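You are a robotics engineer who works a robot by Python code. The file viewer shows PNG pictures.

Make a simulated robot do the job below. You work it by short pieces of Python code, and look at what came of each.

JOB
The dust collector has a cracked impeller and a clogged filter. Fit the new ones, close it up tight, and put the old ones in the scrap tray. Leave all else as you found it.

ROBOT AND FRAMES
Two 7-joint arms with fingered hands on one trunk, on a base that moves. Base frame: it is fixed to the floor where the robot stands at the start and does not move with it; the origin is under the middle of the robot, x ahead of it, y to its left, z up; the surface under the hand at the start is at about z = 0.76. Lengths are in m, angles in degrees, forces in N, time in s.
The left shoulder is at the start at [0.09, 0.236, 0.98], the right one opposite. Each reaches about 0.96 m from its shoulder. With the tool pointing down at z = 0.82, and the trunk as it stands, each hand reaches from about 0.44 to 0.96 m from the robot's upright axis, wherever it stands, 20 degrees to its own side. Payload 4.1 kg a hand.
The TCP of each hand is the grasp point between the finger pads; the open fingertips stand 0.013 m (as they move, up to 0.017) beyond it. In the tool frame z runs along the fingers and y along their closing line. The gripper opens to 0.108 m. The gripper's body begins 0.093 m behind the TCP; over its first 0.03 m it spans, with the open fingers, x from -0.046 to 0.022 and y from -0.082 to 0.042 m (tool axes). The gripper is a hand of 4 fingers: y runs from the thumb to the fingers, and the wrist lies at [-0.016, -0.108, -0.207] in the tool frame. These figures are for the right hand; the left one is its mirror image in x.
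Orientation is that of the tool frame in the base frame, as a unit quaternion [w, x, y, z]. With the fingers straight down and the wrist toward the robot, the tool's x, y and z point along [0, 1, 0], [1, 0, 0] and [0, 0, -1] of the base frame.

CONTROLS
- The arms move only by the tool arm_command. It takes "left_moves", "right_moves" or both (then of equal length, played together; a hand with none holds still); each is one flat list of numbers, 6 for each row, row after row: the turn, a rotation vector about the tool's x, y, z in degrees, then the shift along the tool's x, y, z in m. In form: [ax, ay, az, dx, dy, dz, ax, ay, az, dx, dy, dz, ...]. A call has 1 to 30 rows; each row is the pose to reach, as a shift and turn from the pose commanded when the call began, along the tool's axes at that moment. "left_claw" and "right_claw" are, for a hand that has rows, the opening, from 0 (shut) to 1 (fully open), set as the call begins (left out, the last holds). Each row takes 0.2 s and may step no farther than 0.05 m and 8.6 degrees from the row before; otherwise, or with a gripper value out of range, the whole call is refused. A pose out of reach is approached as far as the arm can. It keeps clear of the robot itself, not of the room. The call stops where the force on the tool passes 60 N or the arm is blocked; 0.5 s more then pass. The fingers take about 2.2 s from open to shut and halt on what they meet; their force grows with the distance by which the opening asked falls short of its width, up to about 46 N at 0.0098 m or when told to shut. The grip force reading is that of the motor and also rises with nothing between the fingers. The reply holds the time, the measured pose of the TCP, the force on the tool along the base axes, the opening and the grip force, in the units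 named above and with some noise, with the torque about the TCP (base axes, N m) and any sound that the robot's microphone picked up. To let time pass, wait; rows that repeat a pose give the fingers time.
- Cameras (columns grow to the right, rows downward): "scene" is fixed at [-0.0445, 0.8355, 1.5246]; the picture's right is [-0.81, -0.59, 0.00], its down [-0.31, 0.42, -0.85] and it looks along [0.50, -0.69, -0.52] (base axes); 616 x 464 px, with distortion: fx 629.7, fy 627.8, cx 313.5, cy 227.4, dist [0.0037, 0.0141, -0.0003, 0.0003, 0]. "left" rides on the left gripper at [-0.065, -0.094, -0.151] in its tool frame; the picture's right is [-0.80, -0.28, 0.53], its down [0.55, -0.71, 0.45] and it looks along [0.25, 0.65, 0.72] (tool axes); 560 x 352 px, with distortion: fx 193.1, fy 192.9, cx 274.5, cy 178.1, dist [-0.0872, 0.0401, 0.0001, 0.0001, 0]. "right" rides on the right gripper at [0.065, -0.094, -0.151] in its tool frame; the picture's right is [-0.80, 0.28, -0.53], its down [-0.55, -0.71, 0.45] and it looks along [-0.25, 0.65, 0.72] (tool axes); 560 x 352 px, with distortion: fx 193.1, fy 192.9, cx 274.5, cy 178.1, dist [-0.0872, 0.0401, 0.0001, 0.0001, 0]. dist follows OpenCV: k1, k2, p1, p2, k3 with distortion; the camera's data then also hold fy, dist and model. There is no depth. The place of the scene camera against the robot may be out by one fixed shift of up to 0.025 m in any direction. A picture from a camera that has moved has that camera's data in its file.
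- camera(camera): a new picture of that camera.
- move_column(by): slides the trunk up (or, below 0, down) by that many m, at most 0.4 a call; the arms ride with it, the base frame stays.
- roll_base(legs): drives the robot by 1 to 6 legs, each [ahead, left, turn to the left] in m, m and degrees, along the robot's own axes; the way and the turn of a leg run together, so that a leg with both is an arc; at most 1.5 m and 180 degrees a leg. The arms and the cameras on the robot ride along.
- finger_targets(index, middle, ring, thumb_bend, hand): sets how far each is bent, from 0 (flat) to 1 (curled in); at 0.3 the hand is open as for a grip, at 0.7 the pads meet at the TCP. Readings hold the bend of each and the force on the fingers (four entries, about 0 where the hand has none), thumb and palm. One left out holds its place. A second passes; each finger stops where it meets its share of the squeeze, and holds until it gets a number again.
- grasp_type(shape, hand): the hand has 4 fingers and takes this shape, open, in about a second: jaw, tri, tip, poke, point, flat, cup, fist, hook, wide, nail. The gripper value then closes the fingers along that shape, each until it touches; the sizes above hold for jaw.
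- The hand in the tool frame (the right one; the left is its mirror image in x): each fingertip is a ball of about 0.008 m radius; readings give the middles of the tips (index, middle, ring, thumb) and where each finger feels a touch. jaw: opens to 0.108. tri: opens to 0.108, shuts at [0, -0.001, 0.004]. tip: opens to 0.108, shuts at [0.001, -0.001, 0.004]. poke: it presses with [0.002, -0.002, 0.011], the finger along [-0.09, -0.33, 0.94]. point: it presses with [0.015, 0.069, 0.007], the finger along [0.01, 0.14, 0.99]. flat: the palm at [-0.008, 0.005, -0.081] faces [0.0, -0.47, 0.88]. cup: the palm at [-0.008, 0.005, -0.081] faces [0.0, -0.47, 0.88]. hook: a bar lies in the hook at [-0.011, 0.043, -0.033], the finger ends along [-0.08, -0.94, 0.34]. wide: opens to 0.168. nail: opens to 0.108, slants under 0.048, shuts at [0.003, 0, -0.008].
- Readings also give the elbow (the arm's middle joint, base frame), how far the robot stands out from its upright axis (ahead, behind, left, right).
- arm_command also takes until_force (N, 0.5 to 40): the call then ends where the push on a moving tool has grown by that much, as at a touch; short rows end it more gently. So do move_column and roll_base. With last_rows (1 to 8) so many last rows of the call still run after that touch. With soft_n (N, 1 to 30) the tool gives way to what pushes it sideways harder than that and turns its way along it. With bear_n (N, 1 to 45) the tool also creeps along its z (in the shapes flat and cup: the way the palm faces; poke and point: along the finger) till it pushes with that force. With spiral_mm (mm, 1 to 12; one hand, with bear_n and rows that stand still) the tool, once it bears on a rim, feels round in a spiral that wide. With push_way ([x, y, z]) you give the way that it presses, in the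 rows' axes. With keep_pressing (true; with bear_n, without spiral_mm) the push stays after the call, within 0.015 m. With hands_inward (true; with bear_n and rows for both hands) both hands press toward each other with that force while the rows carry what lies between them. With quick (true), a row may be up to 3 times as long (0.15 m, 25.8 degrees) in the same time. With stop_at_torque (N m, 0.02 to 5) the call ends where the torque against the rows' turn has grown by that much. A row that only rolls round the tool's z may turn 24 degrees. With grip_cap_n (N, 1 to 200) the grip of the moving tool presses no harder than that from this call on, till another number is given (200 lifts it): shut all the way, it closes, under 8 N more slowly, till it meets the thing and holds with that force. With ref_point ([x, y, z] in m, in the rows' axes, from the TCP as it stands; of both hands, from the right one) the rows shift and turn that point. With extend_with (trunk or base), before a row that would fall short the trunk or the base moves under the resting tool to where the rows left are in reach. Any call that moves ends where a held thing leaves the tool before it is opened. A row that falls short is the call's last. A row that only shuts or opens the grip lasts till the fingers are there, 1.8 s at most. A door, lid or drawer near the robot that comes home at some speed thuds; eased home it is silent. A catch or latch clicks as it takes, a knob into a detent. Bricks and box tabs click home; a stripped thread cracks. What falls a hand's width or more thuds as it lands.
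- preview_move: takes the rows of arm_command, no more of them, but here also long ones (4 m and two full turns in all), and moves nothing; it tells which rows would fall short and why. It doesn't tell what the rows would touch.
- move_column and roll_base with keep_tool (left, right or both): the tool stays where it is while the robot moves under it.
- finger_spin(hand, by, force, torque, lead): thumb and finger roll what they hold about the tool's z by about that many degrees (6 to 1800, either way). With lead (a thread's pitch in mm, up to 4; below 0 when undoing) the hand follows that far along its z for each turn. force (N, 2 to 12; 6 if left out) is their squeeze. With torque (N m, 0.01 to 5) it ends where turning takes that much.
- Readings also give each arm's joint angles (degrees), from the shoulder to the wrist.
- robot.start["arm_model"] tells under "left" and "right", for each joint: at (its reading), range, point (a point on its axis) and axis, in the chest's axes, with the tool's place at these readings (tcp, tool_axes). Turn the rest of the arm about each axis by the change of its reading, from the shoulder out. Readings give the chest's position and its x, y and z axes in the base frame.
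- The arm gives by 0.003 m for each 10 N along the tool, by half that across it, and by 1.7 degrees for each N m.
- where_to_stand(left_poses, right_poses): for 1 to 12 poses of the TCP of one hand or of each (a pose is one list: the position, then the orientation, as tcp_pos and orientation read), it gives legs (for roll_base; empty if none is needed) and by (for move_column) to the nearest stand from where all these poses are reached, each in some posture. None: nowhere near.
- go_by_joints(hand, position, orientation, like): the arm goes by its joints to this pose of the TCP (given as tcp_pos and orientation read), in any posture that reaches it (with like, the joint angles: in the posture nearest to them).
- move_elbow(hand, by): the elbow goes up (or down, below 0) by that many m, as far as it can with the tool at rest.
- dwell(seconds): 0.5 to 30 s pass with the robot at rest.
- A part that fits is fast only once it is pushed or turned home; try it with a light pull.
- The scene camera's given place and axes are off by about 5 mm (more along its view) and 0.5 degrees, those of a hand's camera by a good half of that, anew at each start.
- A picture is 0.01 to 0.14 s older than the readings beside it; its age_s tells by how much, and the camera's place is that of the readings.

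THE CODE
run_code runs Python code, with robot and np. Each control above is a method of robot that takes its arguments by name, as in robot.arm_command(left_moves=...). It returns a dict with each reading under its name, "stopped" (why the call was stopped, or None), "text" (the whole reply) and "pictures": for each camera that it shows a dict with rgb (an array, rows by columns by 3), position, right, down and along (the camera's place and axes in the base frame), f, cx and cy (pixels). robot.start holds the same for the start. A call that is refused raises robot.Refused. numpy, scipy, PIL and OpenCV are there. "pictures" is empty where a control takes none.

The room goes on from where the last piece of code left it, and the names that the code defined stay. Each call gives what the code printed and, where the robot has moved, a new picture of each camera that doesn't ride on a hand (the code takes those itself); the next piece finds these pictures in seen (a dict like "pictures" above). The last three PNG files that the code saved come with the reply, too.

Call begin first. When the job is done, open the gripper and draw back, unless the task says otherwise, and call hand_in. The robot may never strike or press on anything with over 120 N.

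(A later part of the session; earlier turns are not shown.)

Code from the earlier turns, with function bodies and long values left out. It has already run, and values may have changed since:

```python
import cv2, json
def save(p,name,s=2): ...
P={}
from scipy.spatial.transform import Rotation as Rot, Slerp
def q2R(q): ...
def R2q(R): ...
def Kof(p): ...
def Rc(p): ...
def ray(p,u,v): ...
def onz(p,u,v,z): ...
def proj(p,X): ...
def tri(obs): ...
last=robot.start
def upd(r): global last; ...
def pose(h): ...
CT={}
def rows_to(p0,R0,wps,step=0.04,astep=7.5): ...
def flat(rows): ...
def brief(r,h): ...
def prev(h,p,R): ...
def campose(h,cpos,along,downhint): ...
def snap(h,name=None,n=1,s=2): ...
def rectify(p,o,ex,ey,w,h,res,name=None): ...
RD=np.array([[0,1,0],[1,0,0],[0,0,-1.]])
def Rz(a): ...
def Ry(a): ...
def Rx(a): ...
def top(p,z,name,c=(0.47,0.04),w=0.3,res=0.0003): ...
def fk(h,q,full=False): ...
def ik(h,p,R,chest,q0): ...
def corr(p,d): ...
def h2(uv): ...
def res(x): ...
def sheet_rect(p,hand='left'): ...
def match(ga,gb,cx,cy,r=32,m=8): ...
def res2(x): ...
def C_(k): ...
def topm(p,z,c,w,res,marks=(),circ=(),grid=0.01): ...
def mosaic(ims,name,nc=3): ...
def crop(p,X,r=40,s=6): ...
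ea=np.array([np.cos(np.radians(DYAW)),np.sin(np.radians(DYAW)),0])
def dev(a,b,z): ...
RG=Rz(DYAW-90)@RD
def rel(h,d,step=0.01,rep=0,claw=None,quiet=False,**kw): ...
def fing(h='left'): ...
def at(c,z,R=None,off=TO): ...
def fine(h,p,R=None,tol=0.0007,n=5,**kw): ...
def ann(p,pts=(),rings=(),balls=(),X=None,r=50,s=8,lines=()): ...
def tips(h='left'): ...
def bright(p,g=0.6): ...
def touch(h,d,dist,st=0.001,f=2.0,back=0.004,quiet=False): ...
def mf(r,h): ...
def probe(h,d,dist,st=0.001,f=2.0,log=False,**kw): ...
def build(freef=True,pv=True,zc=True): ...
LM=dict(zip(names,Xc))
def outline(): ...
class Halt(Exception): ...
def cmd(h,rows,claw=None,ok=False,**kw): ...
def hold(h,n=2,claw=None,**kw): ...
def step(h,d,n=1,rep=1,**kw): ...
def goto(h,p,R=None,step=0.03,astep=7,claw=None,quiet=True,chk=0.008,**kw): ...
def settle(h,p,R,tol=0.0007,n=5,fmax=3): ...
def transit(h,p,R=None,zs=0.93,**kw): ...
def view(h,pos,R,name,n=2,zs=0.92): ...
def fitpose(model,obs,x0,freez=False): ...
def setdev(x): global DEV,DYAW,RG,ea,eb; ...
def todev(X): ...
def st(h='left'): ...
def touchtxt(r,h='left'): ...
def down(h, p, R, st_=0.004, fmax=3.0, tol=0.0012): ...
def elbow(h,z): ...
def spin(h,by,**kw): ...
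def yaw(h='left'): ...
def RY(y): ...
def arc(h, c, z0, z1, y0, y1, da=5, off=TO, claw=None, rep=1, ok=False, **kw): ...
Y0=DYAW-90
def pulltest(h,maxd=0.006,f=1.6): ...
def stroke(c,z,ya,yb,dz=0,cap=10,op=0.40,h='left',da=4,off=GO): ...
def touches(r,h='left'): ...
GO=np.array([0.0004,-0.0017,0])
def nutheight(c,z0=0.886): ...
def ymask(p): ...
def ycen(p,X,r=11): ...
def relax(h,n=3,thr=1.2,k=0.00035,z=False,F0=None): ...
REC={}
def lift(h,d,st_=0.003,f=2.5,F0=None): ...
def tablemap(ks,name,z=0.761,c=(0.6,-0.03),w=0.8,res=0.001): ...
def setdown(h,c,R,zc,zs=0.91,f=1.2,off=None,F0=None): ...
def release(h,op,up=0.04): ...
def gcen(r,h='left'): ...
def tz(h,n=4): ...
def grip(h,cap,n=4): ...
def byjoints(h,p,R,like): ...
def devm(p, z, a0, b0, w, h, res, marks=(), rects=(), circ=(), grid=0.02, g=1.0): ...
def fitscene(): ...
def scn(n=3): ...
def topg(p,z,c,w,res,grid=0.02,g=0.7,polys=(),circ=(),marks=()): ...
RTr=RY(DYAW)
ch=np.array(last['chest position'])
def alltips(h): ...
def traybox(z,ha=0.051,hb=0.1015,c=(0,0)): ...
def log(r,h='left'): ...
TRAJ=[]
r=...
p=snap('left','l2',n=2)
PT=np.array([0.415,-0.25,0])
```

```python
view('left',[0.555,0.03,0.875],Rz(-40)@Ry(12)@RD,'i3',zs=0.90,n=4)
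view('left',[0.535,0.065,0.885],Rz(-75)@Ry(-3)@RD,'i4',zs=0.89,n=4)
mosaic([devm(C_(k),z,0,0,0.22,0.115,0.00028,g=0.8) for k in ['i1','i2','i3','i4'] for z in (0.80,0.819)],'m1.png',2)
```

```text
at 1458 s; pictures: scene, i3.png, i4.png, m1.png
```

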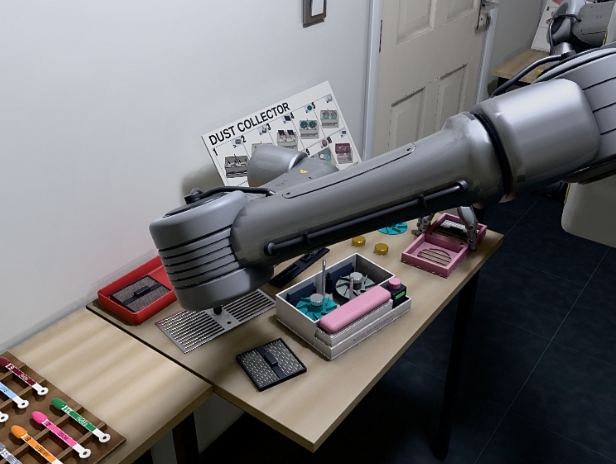

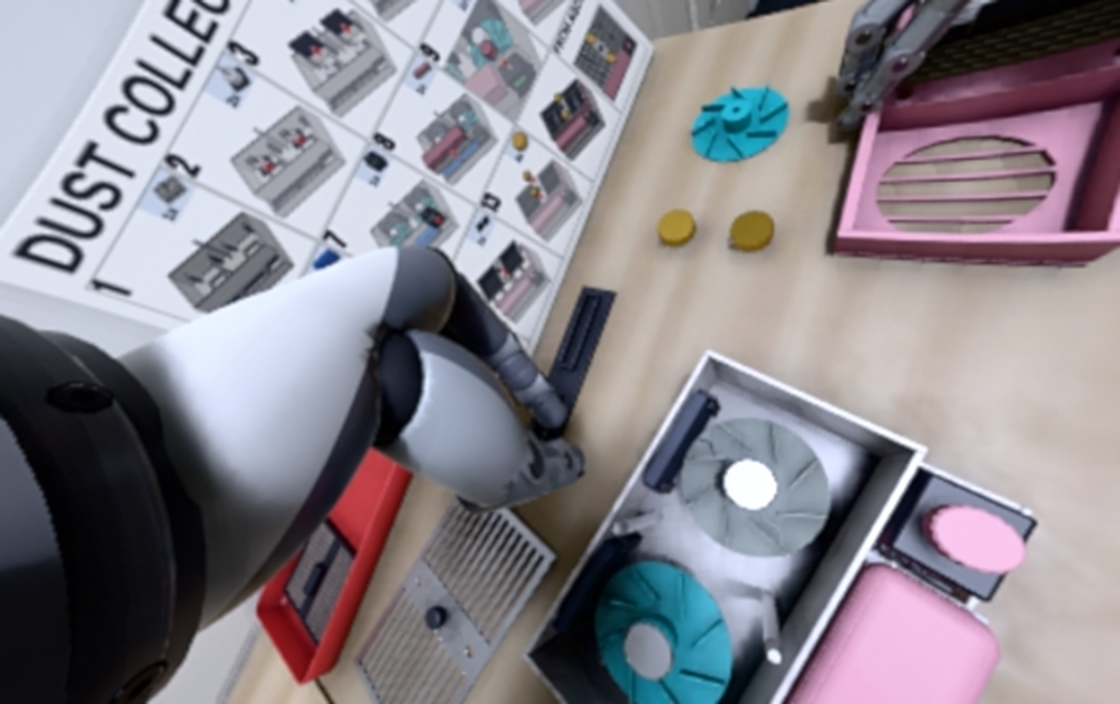

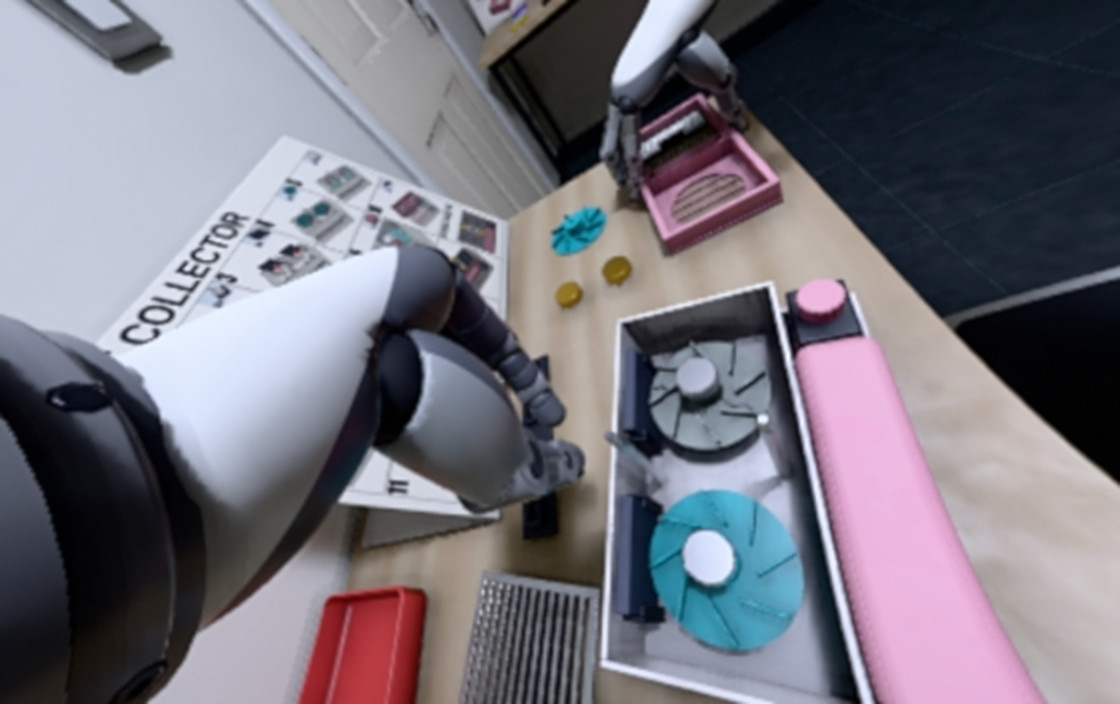

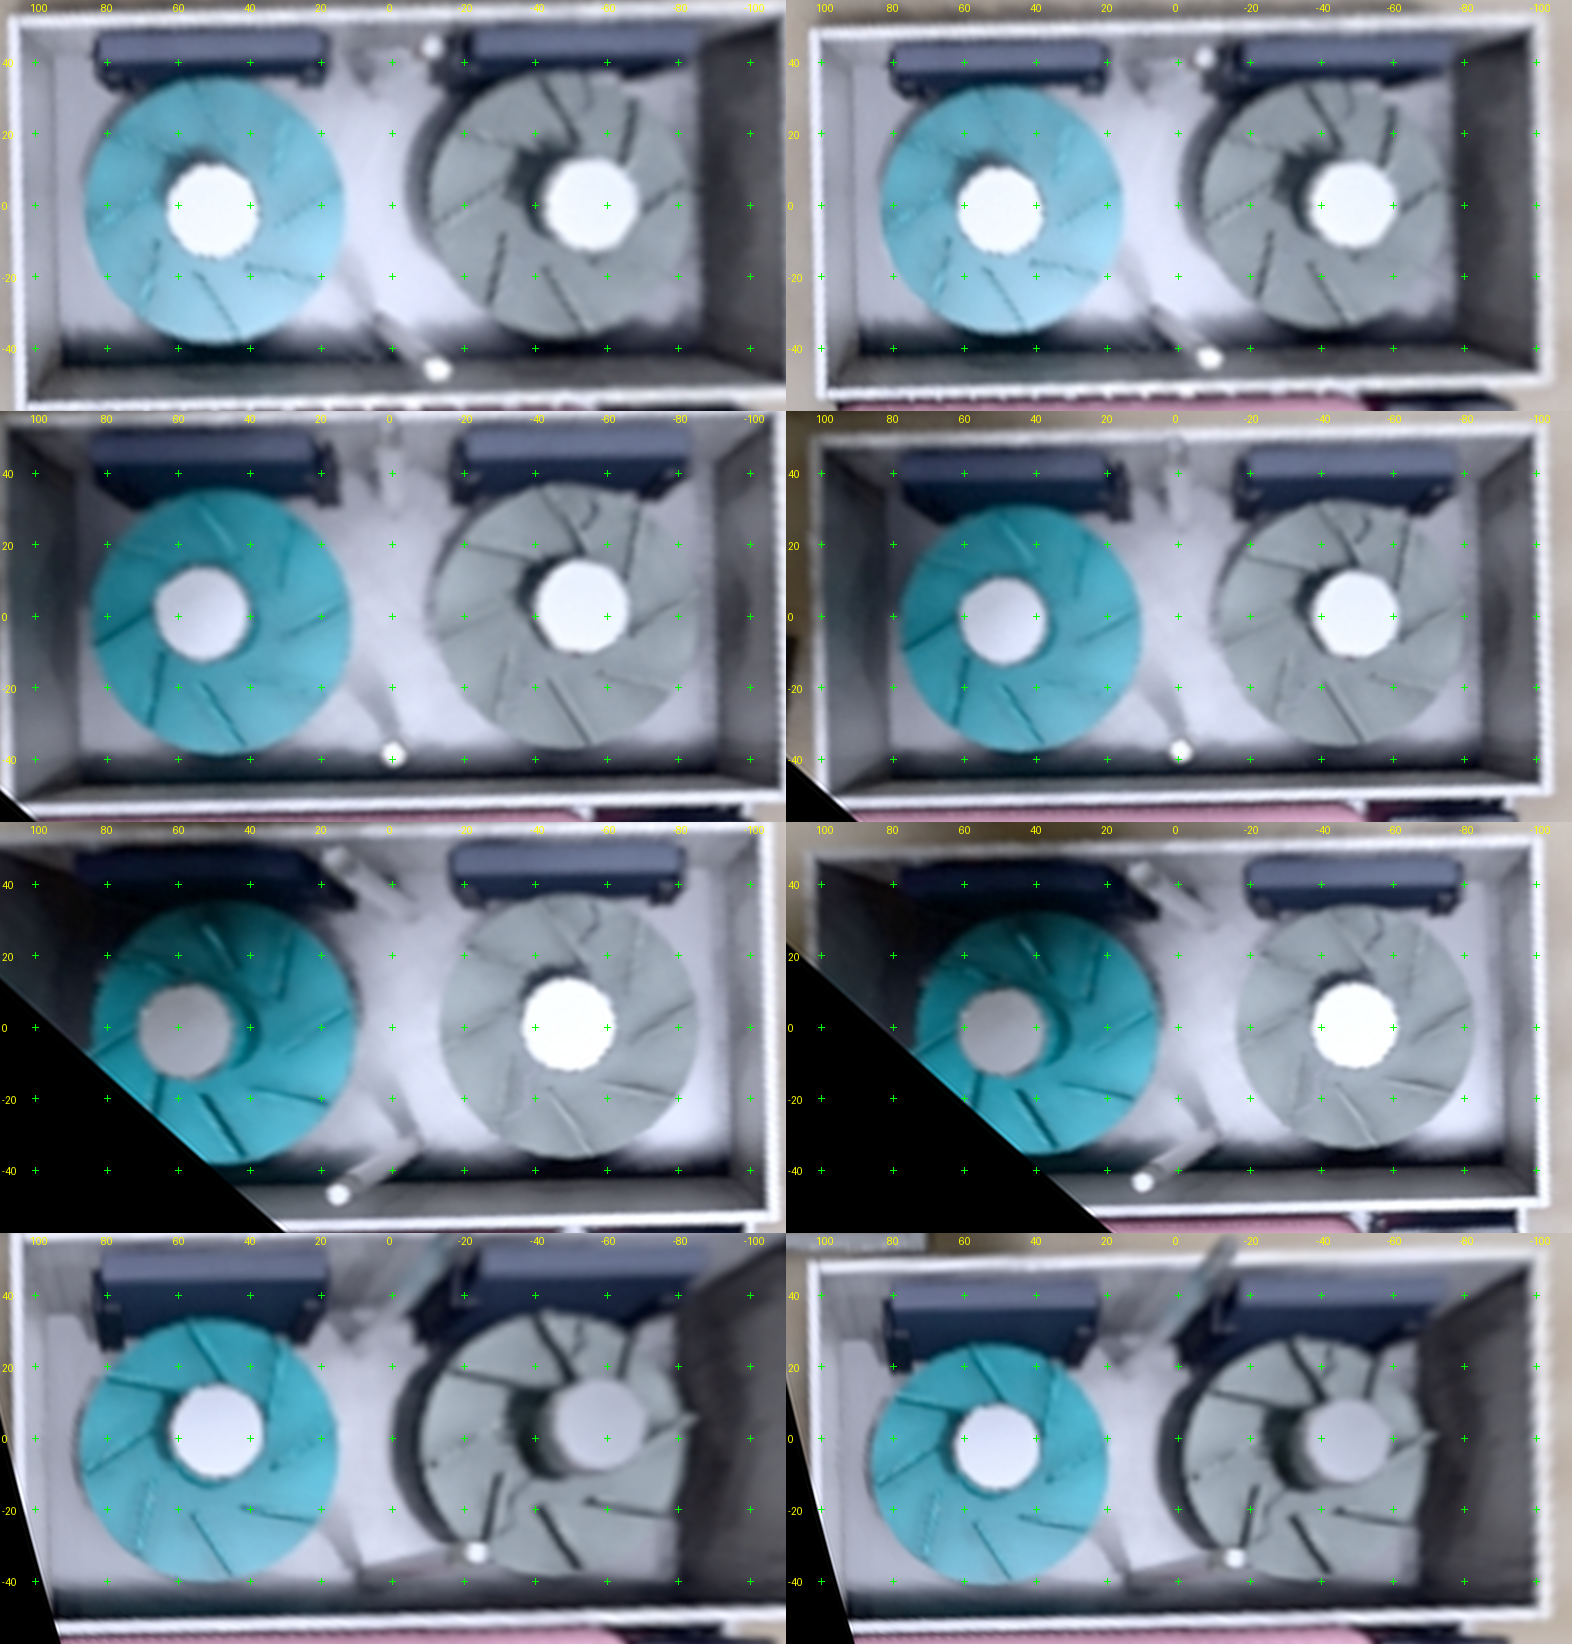

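```python
step('right',[0,0,0.008],2,1)
def tri_(d): return tri([(C_(k),*h2(uv)) for k,uv in d.items()])
X,e=tri_(dict(i1=(684,370),i2=(757,406),i3=(749,484),i4=(697,376)));print('white nut R',X,todev(X),e)
X,e=tri_(dict(i1=(774,510),i2=(669,553),i3=(648,652),i4=(708,557)));print('white nut L',X,todev(X),e)
X,e=tri_(dict(i1=(779,387),i2=(779,521),i3=(774,657),i4=(763,420)));print('stud N',X,todev(X),e)
for n,d in dict(FL=dict(i1=(744,643),i2=(555,569),i3=(524,655),i4=(601,666)),FR=dict(i1=(589,348),i2=(720,298),i3=(708,350),i4=(617,320)),NR=dict(i1=(706,273),i2=(907,363),i3=(926,448),i4=(774,281))).items():
    X,e=tri_(d);print(n,X,todev(X),np.round(e,4))
cW=dev(0,-0.049,0);print(cW)
hold('left',1,0.05)
transit('left',at(cW,0.89,RG),RG,zs=0.89);elbow('left',1.22)
goto('left',at(cW,0.86,RG),RG)
down('left',at(cW,0.838,RG),RG,fmax=1.5)
probe('left',[0,0,-1],0.015,f=0.9);touchtxt(last)
step('left',[0,0,0.004],1,ok=True);goto('left',at(cW,0.845,RG),RG)
```

```text
white nut R [0.4716 0.0187 0.8131] [ 0.0006 -0.0496  0.8131] [0.0003083408835618331, 0.0008124181739053551, 0.0007163981421048114, 0.000762795892447249]
white nut L [0.4918 0.1172 0.8151] [-0.0014  0.0509  0.8151] [0.000458014251918485, 0.001333041412575838, 0.000867398469673479, 0.00039650790974643936]
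stud N [0.4464 0.0749 0.8563] [-0.0363 -0.0004  0.8563] [0.0003909623127868034, 0.0008819514124549195, 0.00073656761849483, 0.0005762162775147985]
FL [0.5523 0.1574 0.8192] [0.0488 0.1034 0.8192] [0.0004 0.0005 0.0002 0.0004]
FR [ 0.5109 -0.0431  0.8198] [ 0.0526 -0.1013  0.8198] [0.0004 0.0007 0.0002 0.0002]
NR [ 0.41   -0.0236  0.8169] [-0.0501 -0.1045  0.8169] [0.0008 0.0009 0.0008 0.0011]
[0.4711 0.0195 0.    ]
elbow [0.4016, 0.4357, 1.1982] [63.2, 46.8, -84.1, 119.9, 79.0, -42.0, -21.2]
probe [0.4694 0.0192 0.8277] F [0.6 0.1 3.1] T [0.05, 0.01, -0.02] ff [0.7, 0.0, 0.1, 0.0, 1.6, 0.0] None
left_touch: [[-0.0006, 0.009, 0.0111], -, -, [-0.0008, -0.0117, 0.0118]]
at 1489 s; pictures: scene
```

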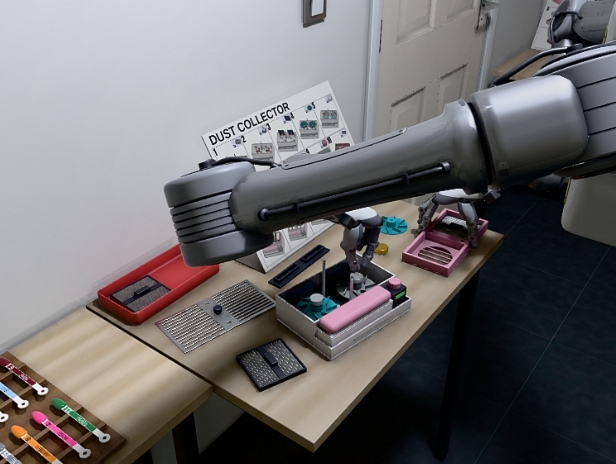

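```python
cW=np.array([0.4718,0.0192,0]);y=Y0-45
hold('left',1,0.32)
fine('left',at(cW,0.84,RY(y),GO),RY(y))
print(down('left',at(cW,0.8148,RY(y),GO),RY(y),st_=0.003,fmax=1.3));st();touchtxt(last)
p=snap('left','w0',n=2);SW0=scn()
r=grip('left',11,8);log(r);touchtxt(r)
relax('left');z=pose('left')[0][2];g_=gcen(last);p,R=pose('left');print(g_,p+R@g_)
for i in range(6):
    r=arc('left',cW,z,z,y,y+3,da=1.5,off=g_,rep=3);y+=3;log(r)
for i in range(3):
    r=arc('left',cW,z,z,y,y+9,da=3,off=g_,rep=3);y+=9;log(r)
touchtxt(r)
p=snap('left','w1',n=2);SW1=scn()
mosaic([crop(bright(q),dev(0,-0.049,0.80),30,12) for q in (SW0,SW1)]+[devm(C_(k),0.80,0,-0.049,0.11,0.11,0.000153,g=0.6) for k in ['w0','w1']],'m1.png',2)
```

```text
left at [0.4701 0.0183 0.8403] err mm [-0.  -0.3  0.3] F [0.1, 0.6, 0.0] elbow [0.4345, 0.3549, 1.1767]
True
left tcp [0.4699 0.0188 0.8155] mid(tool) [ 0.9 -0.5  4.2] mid(base) [0.4708 0.0183 0.8113] w 0.0315 ff [0.0, 0.1, 0.0, 0.0, 0.0, 0.0] F [0.1, 0.6, -0.9] T [0.0, 0.04, 0.0] t 1506.9
yaw -147.5 tcp [0.47   0.0185 0.8155] mid [0.4725 0.0201 0.8121] mid_t [ 0.1 -3.   3.4] w 0.02 ff [9.5, 0.0, 0.0] 10.9 F [0.7 0.7 0.2] T [-0.01, 0.0, -0.06]
left_touch: [[0.0006, 0.0108, 0.0046], -, -, [0.0014, -0.0145, 0.0026]]
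[ 0.0013 -0.0016  0.    ] [0.473  0.0189 0.8149]
yaw -144.7 tcp [0.4697 0.0178 0.8152] mid [0.4721 0.0192 0.8115] mid_t [ 0.2 -2.8  3.6] w 0.0213 ff [4.2, 0.0, 0.0] 5.2 F [ 1.1  0.3 -0.1] T [-0.03, -0.03, -0.03]
yaw -141.8 tcp [0.4701 0.0177 0.8143] mid [0.4722 0.0191 0.8109] mid_t [ 0.2 -2.5  3.4] w 0.0215 ff [4.2, 0.1, 0.0] 4.0 F [-0.   0.4  0.1] T [-0.06, 0.01, -0.04]
yaw -138.7 tcp [0.4717 0.0182 0.815 ] mid [0.4737 0.0197 0.8116] mid_t [ 0.2 -2.5  3.4] w 0.0216 ff [4.2, 0.1, 0.1] 4.1 F [-0.3  0.6  0.2] T [0.02, 0.0, -0.04]
yaw -135.9 tcp [0.4699 0.0168 0.8154] mid [0.4718 0.0184 0.812 ] mid_t [ 0.2 -2.5  3.4] w 0.0216 ff [3.9, 0.0, 0.1] 3.7 F [ 0.1  0.2 -0.4] T [0.01, 0.03, 0.03]
yaw -132.9 tcp [0.4698 0.0166 0.8154] mid [0.4717 0.0185 0.812 ] mid_t [ 0.1 -2.7  3.4] w 0.0216 ff [4.0, 0.0, 0.0] 3.8 F [0.2 0.4 0. ] T [0.03, -0.02, -0.04]
yaw -129.8 tcp [0.4698 0.0169 0.8152] mid [0.4716 0.0189 0.8118] mid_t [ 0.1 -2.7  3.4] w 0.0219 ff [4.4, 0.0, 0.0] 3.8 F [-0.7 -0.   0.1] T [-0.02, 0.05, -0.03]
yaw -120.6 tcp [0.4695 0.0166 0.8159] mid [0.4709 0.0181 0.8122] mid_t [ 0.5 -2.   3.7] w 0.0172 ff [9.6, 0.0, 0.0] 10.0 F [0.1 0.5 0.3] T [0.02, -0.02, -0.05]
yaw -111.4 tcp [0.467  0.0179 0.8148] mid [0.4662 0.0202 0.8132] mid_t [-1.6 -1.8  1.6] w 0.0095 ff [6.7, 0.1, 0.0] 8.5 F [-5.2  3.1  1.9] T [0.05, -0.02, 0.05]
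yaw -102.4 tcp [0.4676 0.0169 0.8151] mid [0.4662 0.0212 0.8119] mid_t [-2.2 -3.9  3.2] w 0.0002 ff [0.0, 0.1, 0.1] 0.0 F [-8.9  3.2  3.6] T [0.01, 0.03, -0.01]
at 1526 s; pictures: scene, w0.png, w1.png, m1.png
```

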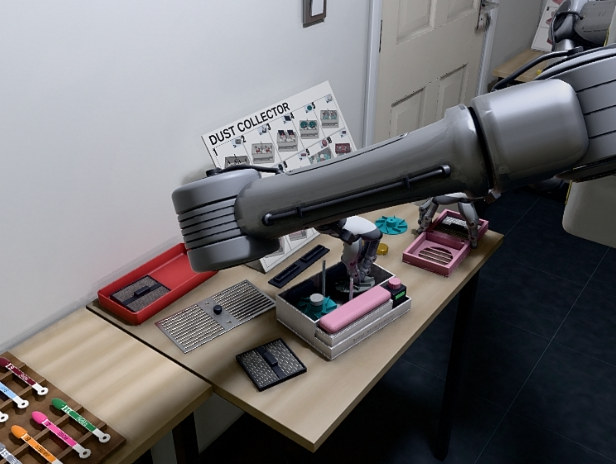

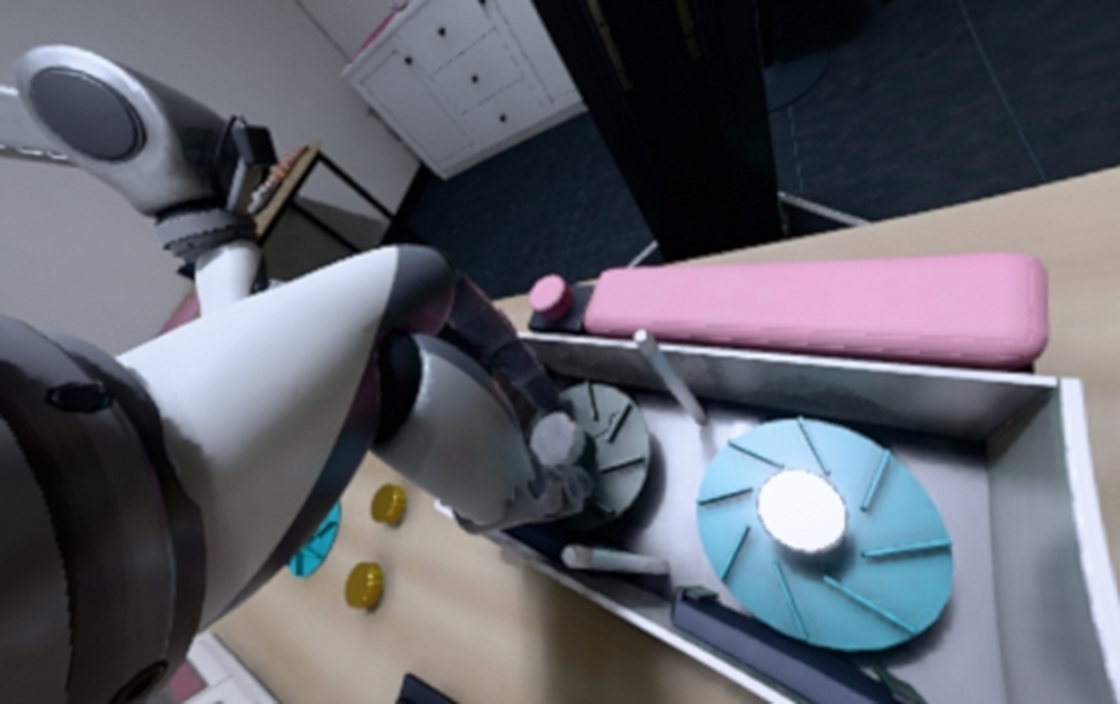

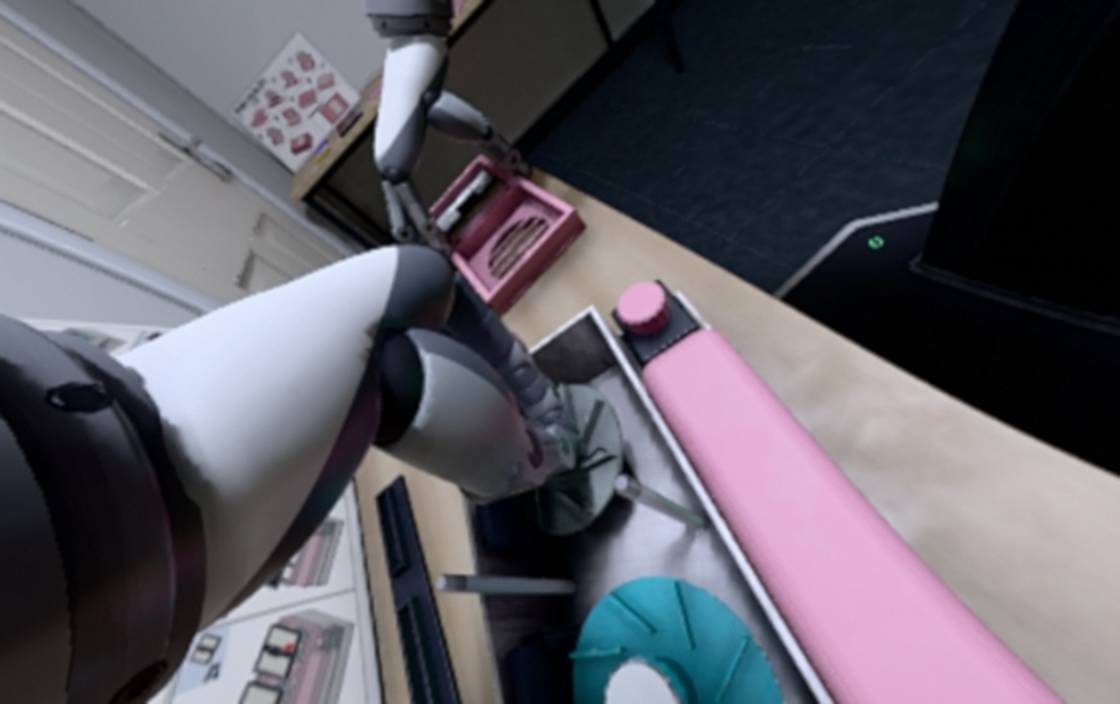

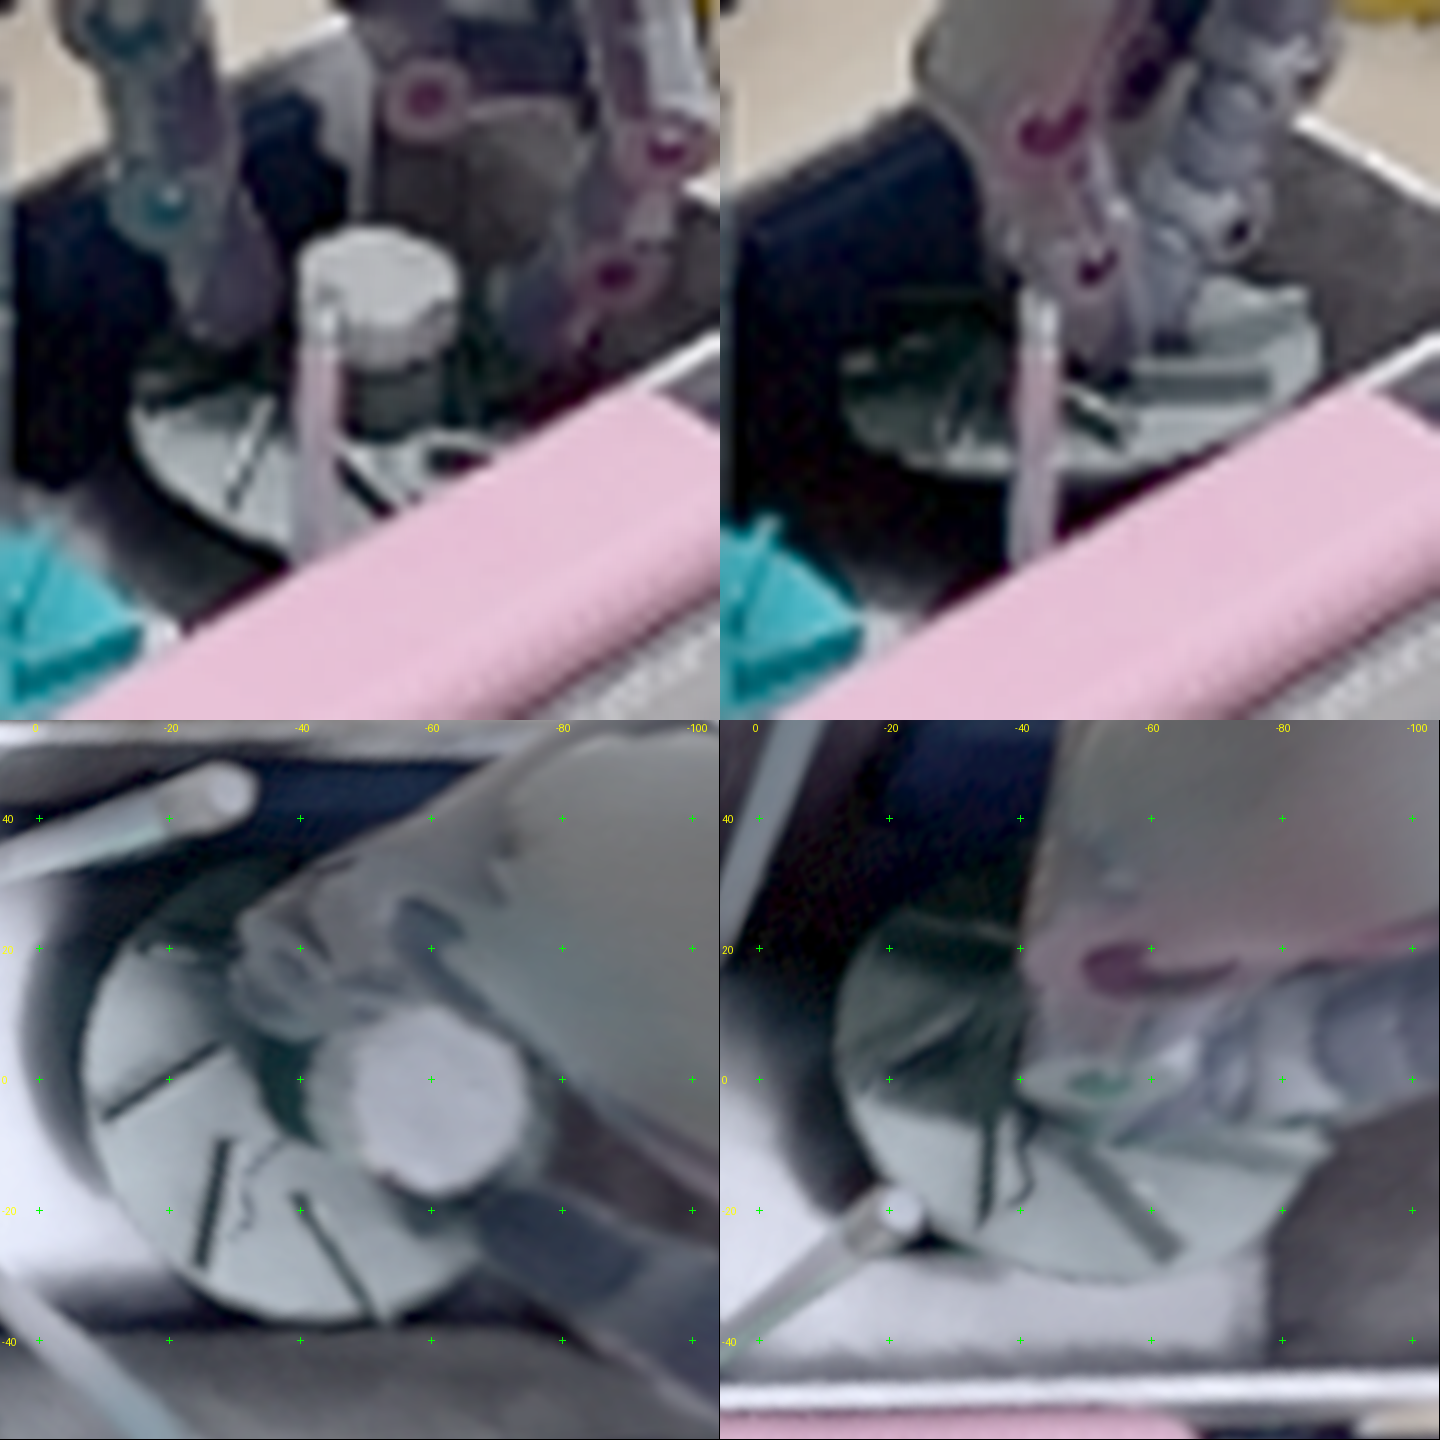

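```python
r=hold('left',3,ok=True);log(r)
for i in range(12):
    F=mf(r,'left');n=np.linalg.norm(F)
    if n<0.8 and i>5: break
    d=-ea*0.85+np.array([0,0,0.5]) if n<1.5 else F/n*0.7+(-ea*0.85+np.array([0,0,0.5]))*0.5
    d=d/np.linalg.norm(d)*0.0015
    r=step('left',d,1,3,ok=True);log(r)
SW2=scn();p=snap('left','w2',n=2)
mosaic([crop(bright(q),dev(0,-0.049,0.80),30,12) for q in (SW0,SW2)],'m1.png',2)
```

```text
yaw -102.5 tcp [0.468  0.0166 0.8146] mid [0.4673 0.0213 0.8113] mid_t [-1.7 -4.4  3.3] w 0.0001 ff [0.0, 0.0, 0.0] 0.0 F [-7.9  2.8  1.8] T [0.05, 0.08, -0.01]
yaw -102.4 tcp [0.468  0.017  0.8148] mid [0.4676 0.0214 0.8117] mid_t [-1.3 -4.2  3.1] w 0.0001 ff [0.0, 0.0, 0.0] 0.0 F [-4.7  1.2  0.7] T [0.02, 0.05, 0.01]
yaw -102.4 tcp [0.4674 0.0179 0.8168] mid [0.4671 0.022  0.813 ] mid_t [-1.2 -4.   3.8] w 0.0001 ff [0.0, 0.0, 0.0] 0.0 F [-1.8  0.7  0.2] T [0.01, -0.02, -0.01]
yaw -102.4 tcp [0.4662 0.0174 0.8164] mid [0.4655 0.0193 0.8125] mid_t [-1.1 -1.7  3.9] w 0.0001 ff [0.0, 0.0, 0.0] 0.0 F [-0.7  0.6  0.6] T [-0.04, 0.03, -0.01]
   | stopped in row 4 (left hand): the held thing left the tool; the commanded pose is now the measured one
yaw -102.4 tcp [0.4653 0.018  0.8162] mid [0.4643 0.0213 0.8119] mid_t [-1.7 -3.   4.4] w 0.0001 ff [0.0, 0.0, 0.1] 0.0 F [-0.6  0.2  0.3] T [0.01, 0.0, 0.03]
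yaw -102.4 tcp [0.4639 0.0194 0.8178] mid [0.4629 0.0227 0.8135] mid_t [-1.7 -3.   4.4] w 0.0001 ff [0.0, 0.1, 0.0] 0.1 F [-0.3 -0.2  0.1] T [0.01, -0.01, -0.01]
yaw -102.4 tcp [0.462  0.0188 0.8198] mid [0.461  0.0221 0.8155] mid_t [-1.7 -3.   4.4] w 0.0001 ff [0.1, 0.0, 0.0] 0.0 F [-0.2  0.2 -0.1] T [0.0, 0.01, 0.01]
at 1539 s; pictures: scene, w2.png, m1.png
```

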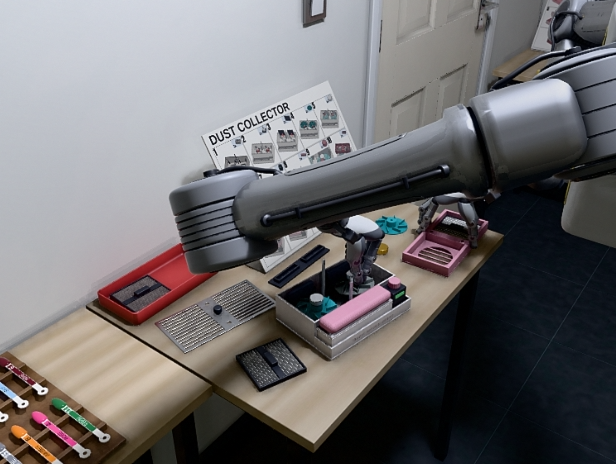

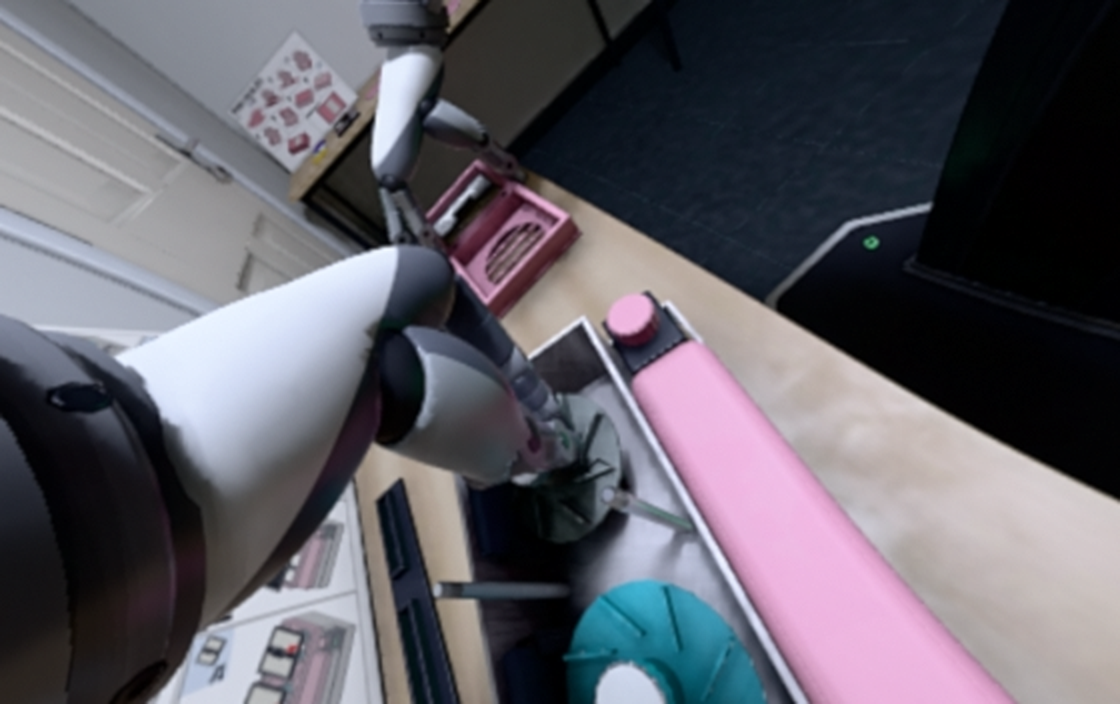

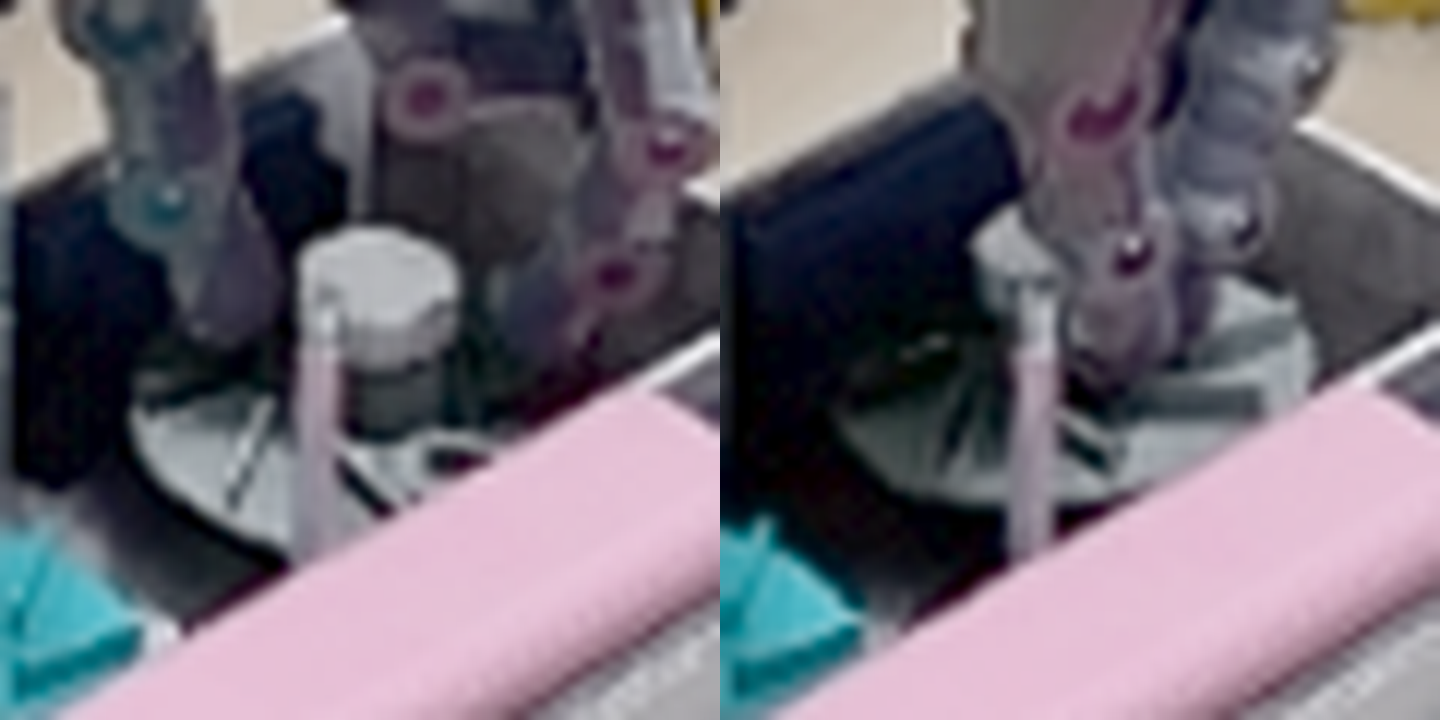

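```python
for i in range(8):
    r=step('left',(-ea*0.85+np.array([0,0,0.5]))*0.0018,1,2,ok=True)
log(r)
for i in range(4):
    r=step('left',[0,0,0.004],1,2,ok=True)
log(r)
goto('left',pose('left')[0]+[0,0,0.05],step=0.01)
hold('left',1,0.1,ok=True)
view('left',[0.555,0.03,0.875],Rz(-40)@Ry(12)@RD,'j3',zs=0.90,n=4)
view('left',[0.535,0.065,0.885],Rz(-75)@Ry(-3)@RD,'j4',zs=0.89,n=4);elbow('left',1.25)
SW3=scn()
mosaic([devm(C_(k),0.80,0,0,0.22,0.115,0.00028,g=0.8) for k in ['i3','j3','i4','j4']]+[crop(bright(q),dev(0,-0.049,0.80),30,12) for q in (SW0,SW3)],'m1.png',2)
```

```text
yaw -102.4 tcp [0.4514 0.0213 0.8276] mid [0.4506 0.0246 0.824 ] mid_t [-1.4 -3.1  3.6] w 0.0001 ff [0.0, 0.0, 0.0] 0.0 F [-0.3 -0.2 -0.1] T [0.02, 0.04, -0.02]
yaw -102.4 tcp [0.452  0.0213 0.8427] mid [0.4511 0.0242 0.8388] mid_t [-1.5 -2.6  3.9] w 0.0001 ff [0.0, 0.0, 0.0] 0.1 F [0.2 0.1 0.1] T [0.0, -0.01, -0.01]
elbow [0.3981, 0.4628, 1.2469] [71.5, 53.8, -102.5, 117.1, 49.8, -20.6, 23.3]
at 1572 s; pictures: scene, j3.png, j4.png
```

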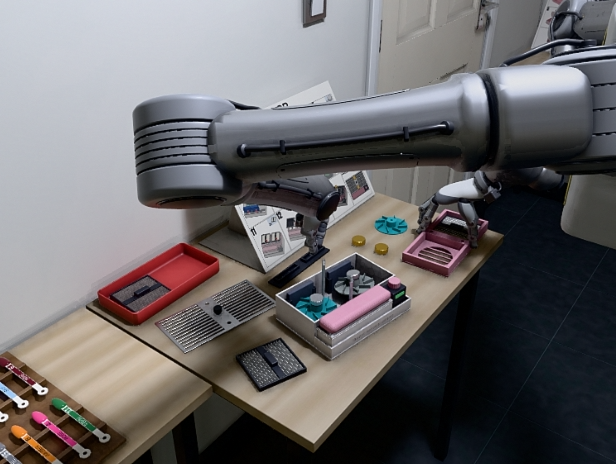

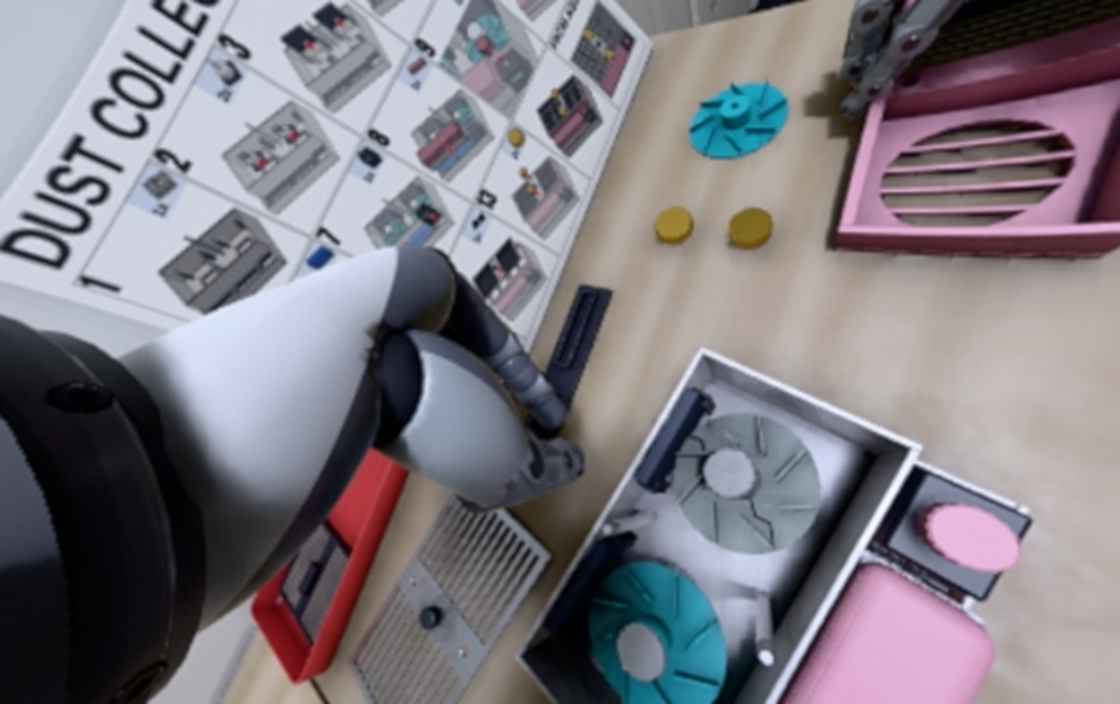

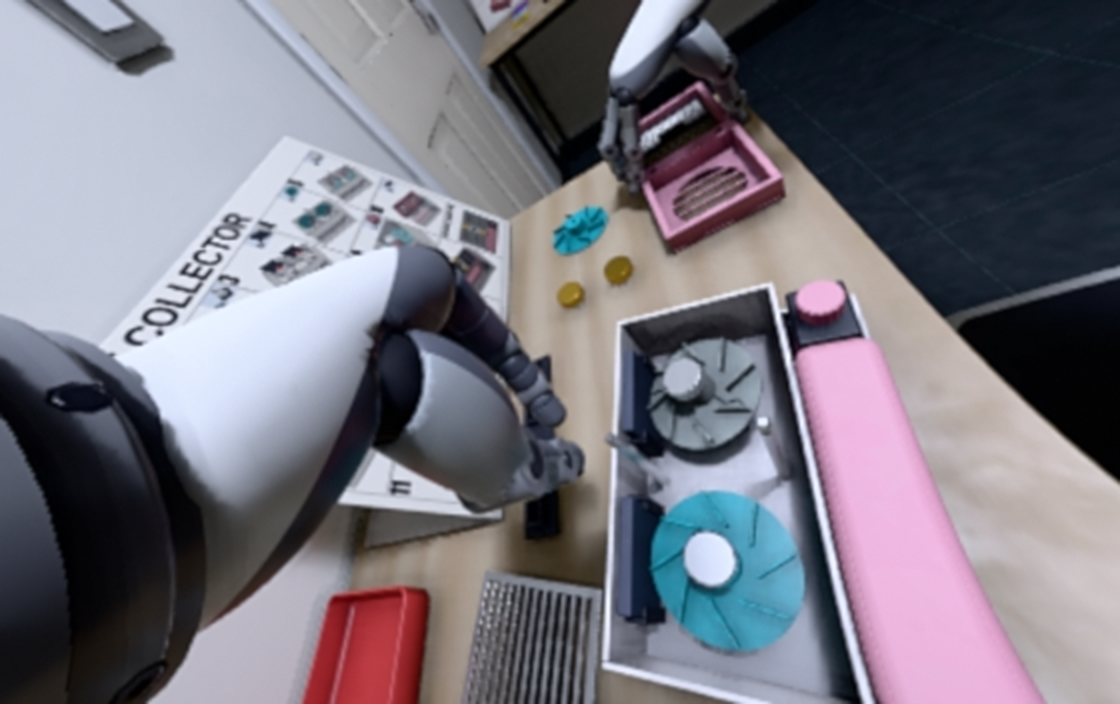

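```python
mosaic([devm(C_(k),0.80,0,0,0.22,0.115,0.00028,g=0.8) for k in ['i3','j3','i4','j4']],'m1.png',2)
mosaic([crop(bright(q),dev(0,-0.049,0.80),30,12) for q in (SW0,SW3)],'m2.png',2)
so=LM['sTL'];sex=LM['sTR']-so;sex/=np.linalg.norm(sex);sey=LM['sBL']-so;sey-=sex*(sey@sex);sey/=np.linalg.norm(sey);sn=np.cross(sex,sey);print(so,sex,sey,sn)
def aim(h,uv,target,dirv,dist,roll):
    n=cv2.undistortPoints(np.array([[uv]],float),Kof(P[h]),P[h]['dist'])[0,0];u=CT[h][1]@np.array([n[0],n[1],1]);u/=np.linalg.norm(u)
    dirv=np.array(dirv,float)/np.linalg.norm(dirv);u0=RD@u
    a=np.degrees(np.arctan2(dirv[1],dirv[0])-np.arctan2(u0[1],u0[0]));R=Rz(a)@RD;u1=R@u
    ax=np.cross(u1,dirv);R=Rot.from_rotvec(ax/np.linalg.norm(ax)*np.arccos(u1@dirv)).as_matrix()@R
    R=Rot.from_rotvec(dirv*np.radians(roll)).as_matrix()@R
    return np.array(target)-dirv*dist-R@CT[h][0],R
HB=np.array([[x,y,z] for x in (-0.025,0.04) for y in (-0.05,0.05) for z in (-0.10,-0.02)]+[[0,0.015,0.013],[0,-0.015,0.013]])
for roll in [-60,-40,-20,0,20,40,60]:
    p,R=aim('left',(450,100),so+sex*0.11+sey*0.075,sn,0.165,roll)
    q,e,m=ik('left',p,R,np.array(last['chest position']),np.array([50,45,-60,120,40,-70,50.]))
    print(roll,p,R[:,2],'clear',(-((p+HB@R.T-so)@sn)).min().round(3),q.round(0),round(e,1),round(m),(fk('left',q,True)[2][3]+ch).round(2))
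```

```text
[0.8056 0.0586 1.0257] [-0.0012 -1.      0.0007] [-0.4895  0.     -0.872 ] [ 0.872  -0.0014 -0.4895]
-60 [ 0.6565 -0.0766  0.8572] [ 0.4499 -0.6074 -0.6548] clear 0.025 [ 30.  -4. -41.  84.  -4. -87. 147.] 0.0 19 [0.28 0.17 0.96]
-40 [ 0.6566 -0.0255  0.8572] [ 0.3589 -0.4509 -0.8173] clear 0.025 [ 30.  -2. -40.  84. -11. -94. 129.] 0.0 21 [0.28 0.19 0.96]
-20 [0.6652 0.0225 0.8725] [ 0.2997 -0.2401 -0.9233] clear 0.025 [  35.    6.  -48.   86.   -9. -100.  119.] 0.0 15 [0.31 0.23 0.98]
0 [0.6814 0.0616 0.9012] [ 0.2794 -0.0005 -0.9602] clear 0.025 [  44.   15.  -61.   88.   -3. -104.  113.] 0.0 11 [0.36 0.28 1.03]
20 [0.7031 0.0871 0.9398] [ 0.3004  0.2391 -0.9233] clear 0.025 [  45.   14.  -58.   86.  -14. -103.   91.] 0.0 12 [0.37 0.27 1.03]
40 [0.7277 0.0959 0.9837] [ 0.3603  0.4497 -0.8173] clear 0.025 [  51.   18.  -64.   85.  -16. -102.   77.] 0.0 13 [0.39 0.28 1.06]
60 [0.7524 0.0869 1.0276] [ 0.4518  0.6059 -0.6548] clear 0.025 [ 57.  20. -70.  83. -18. -98.  64.] 0.0 17 [0.42 0.28 1.1 ]
at 1572 s; pictures: m1.png, m2.png
```

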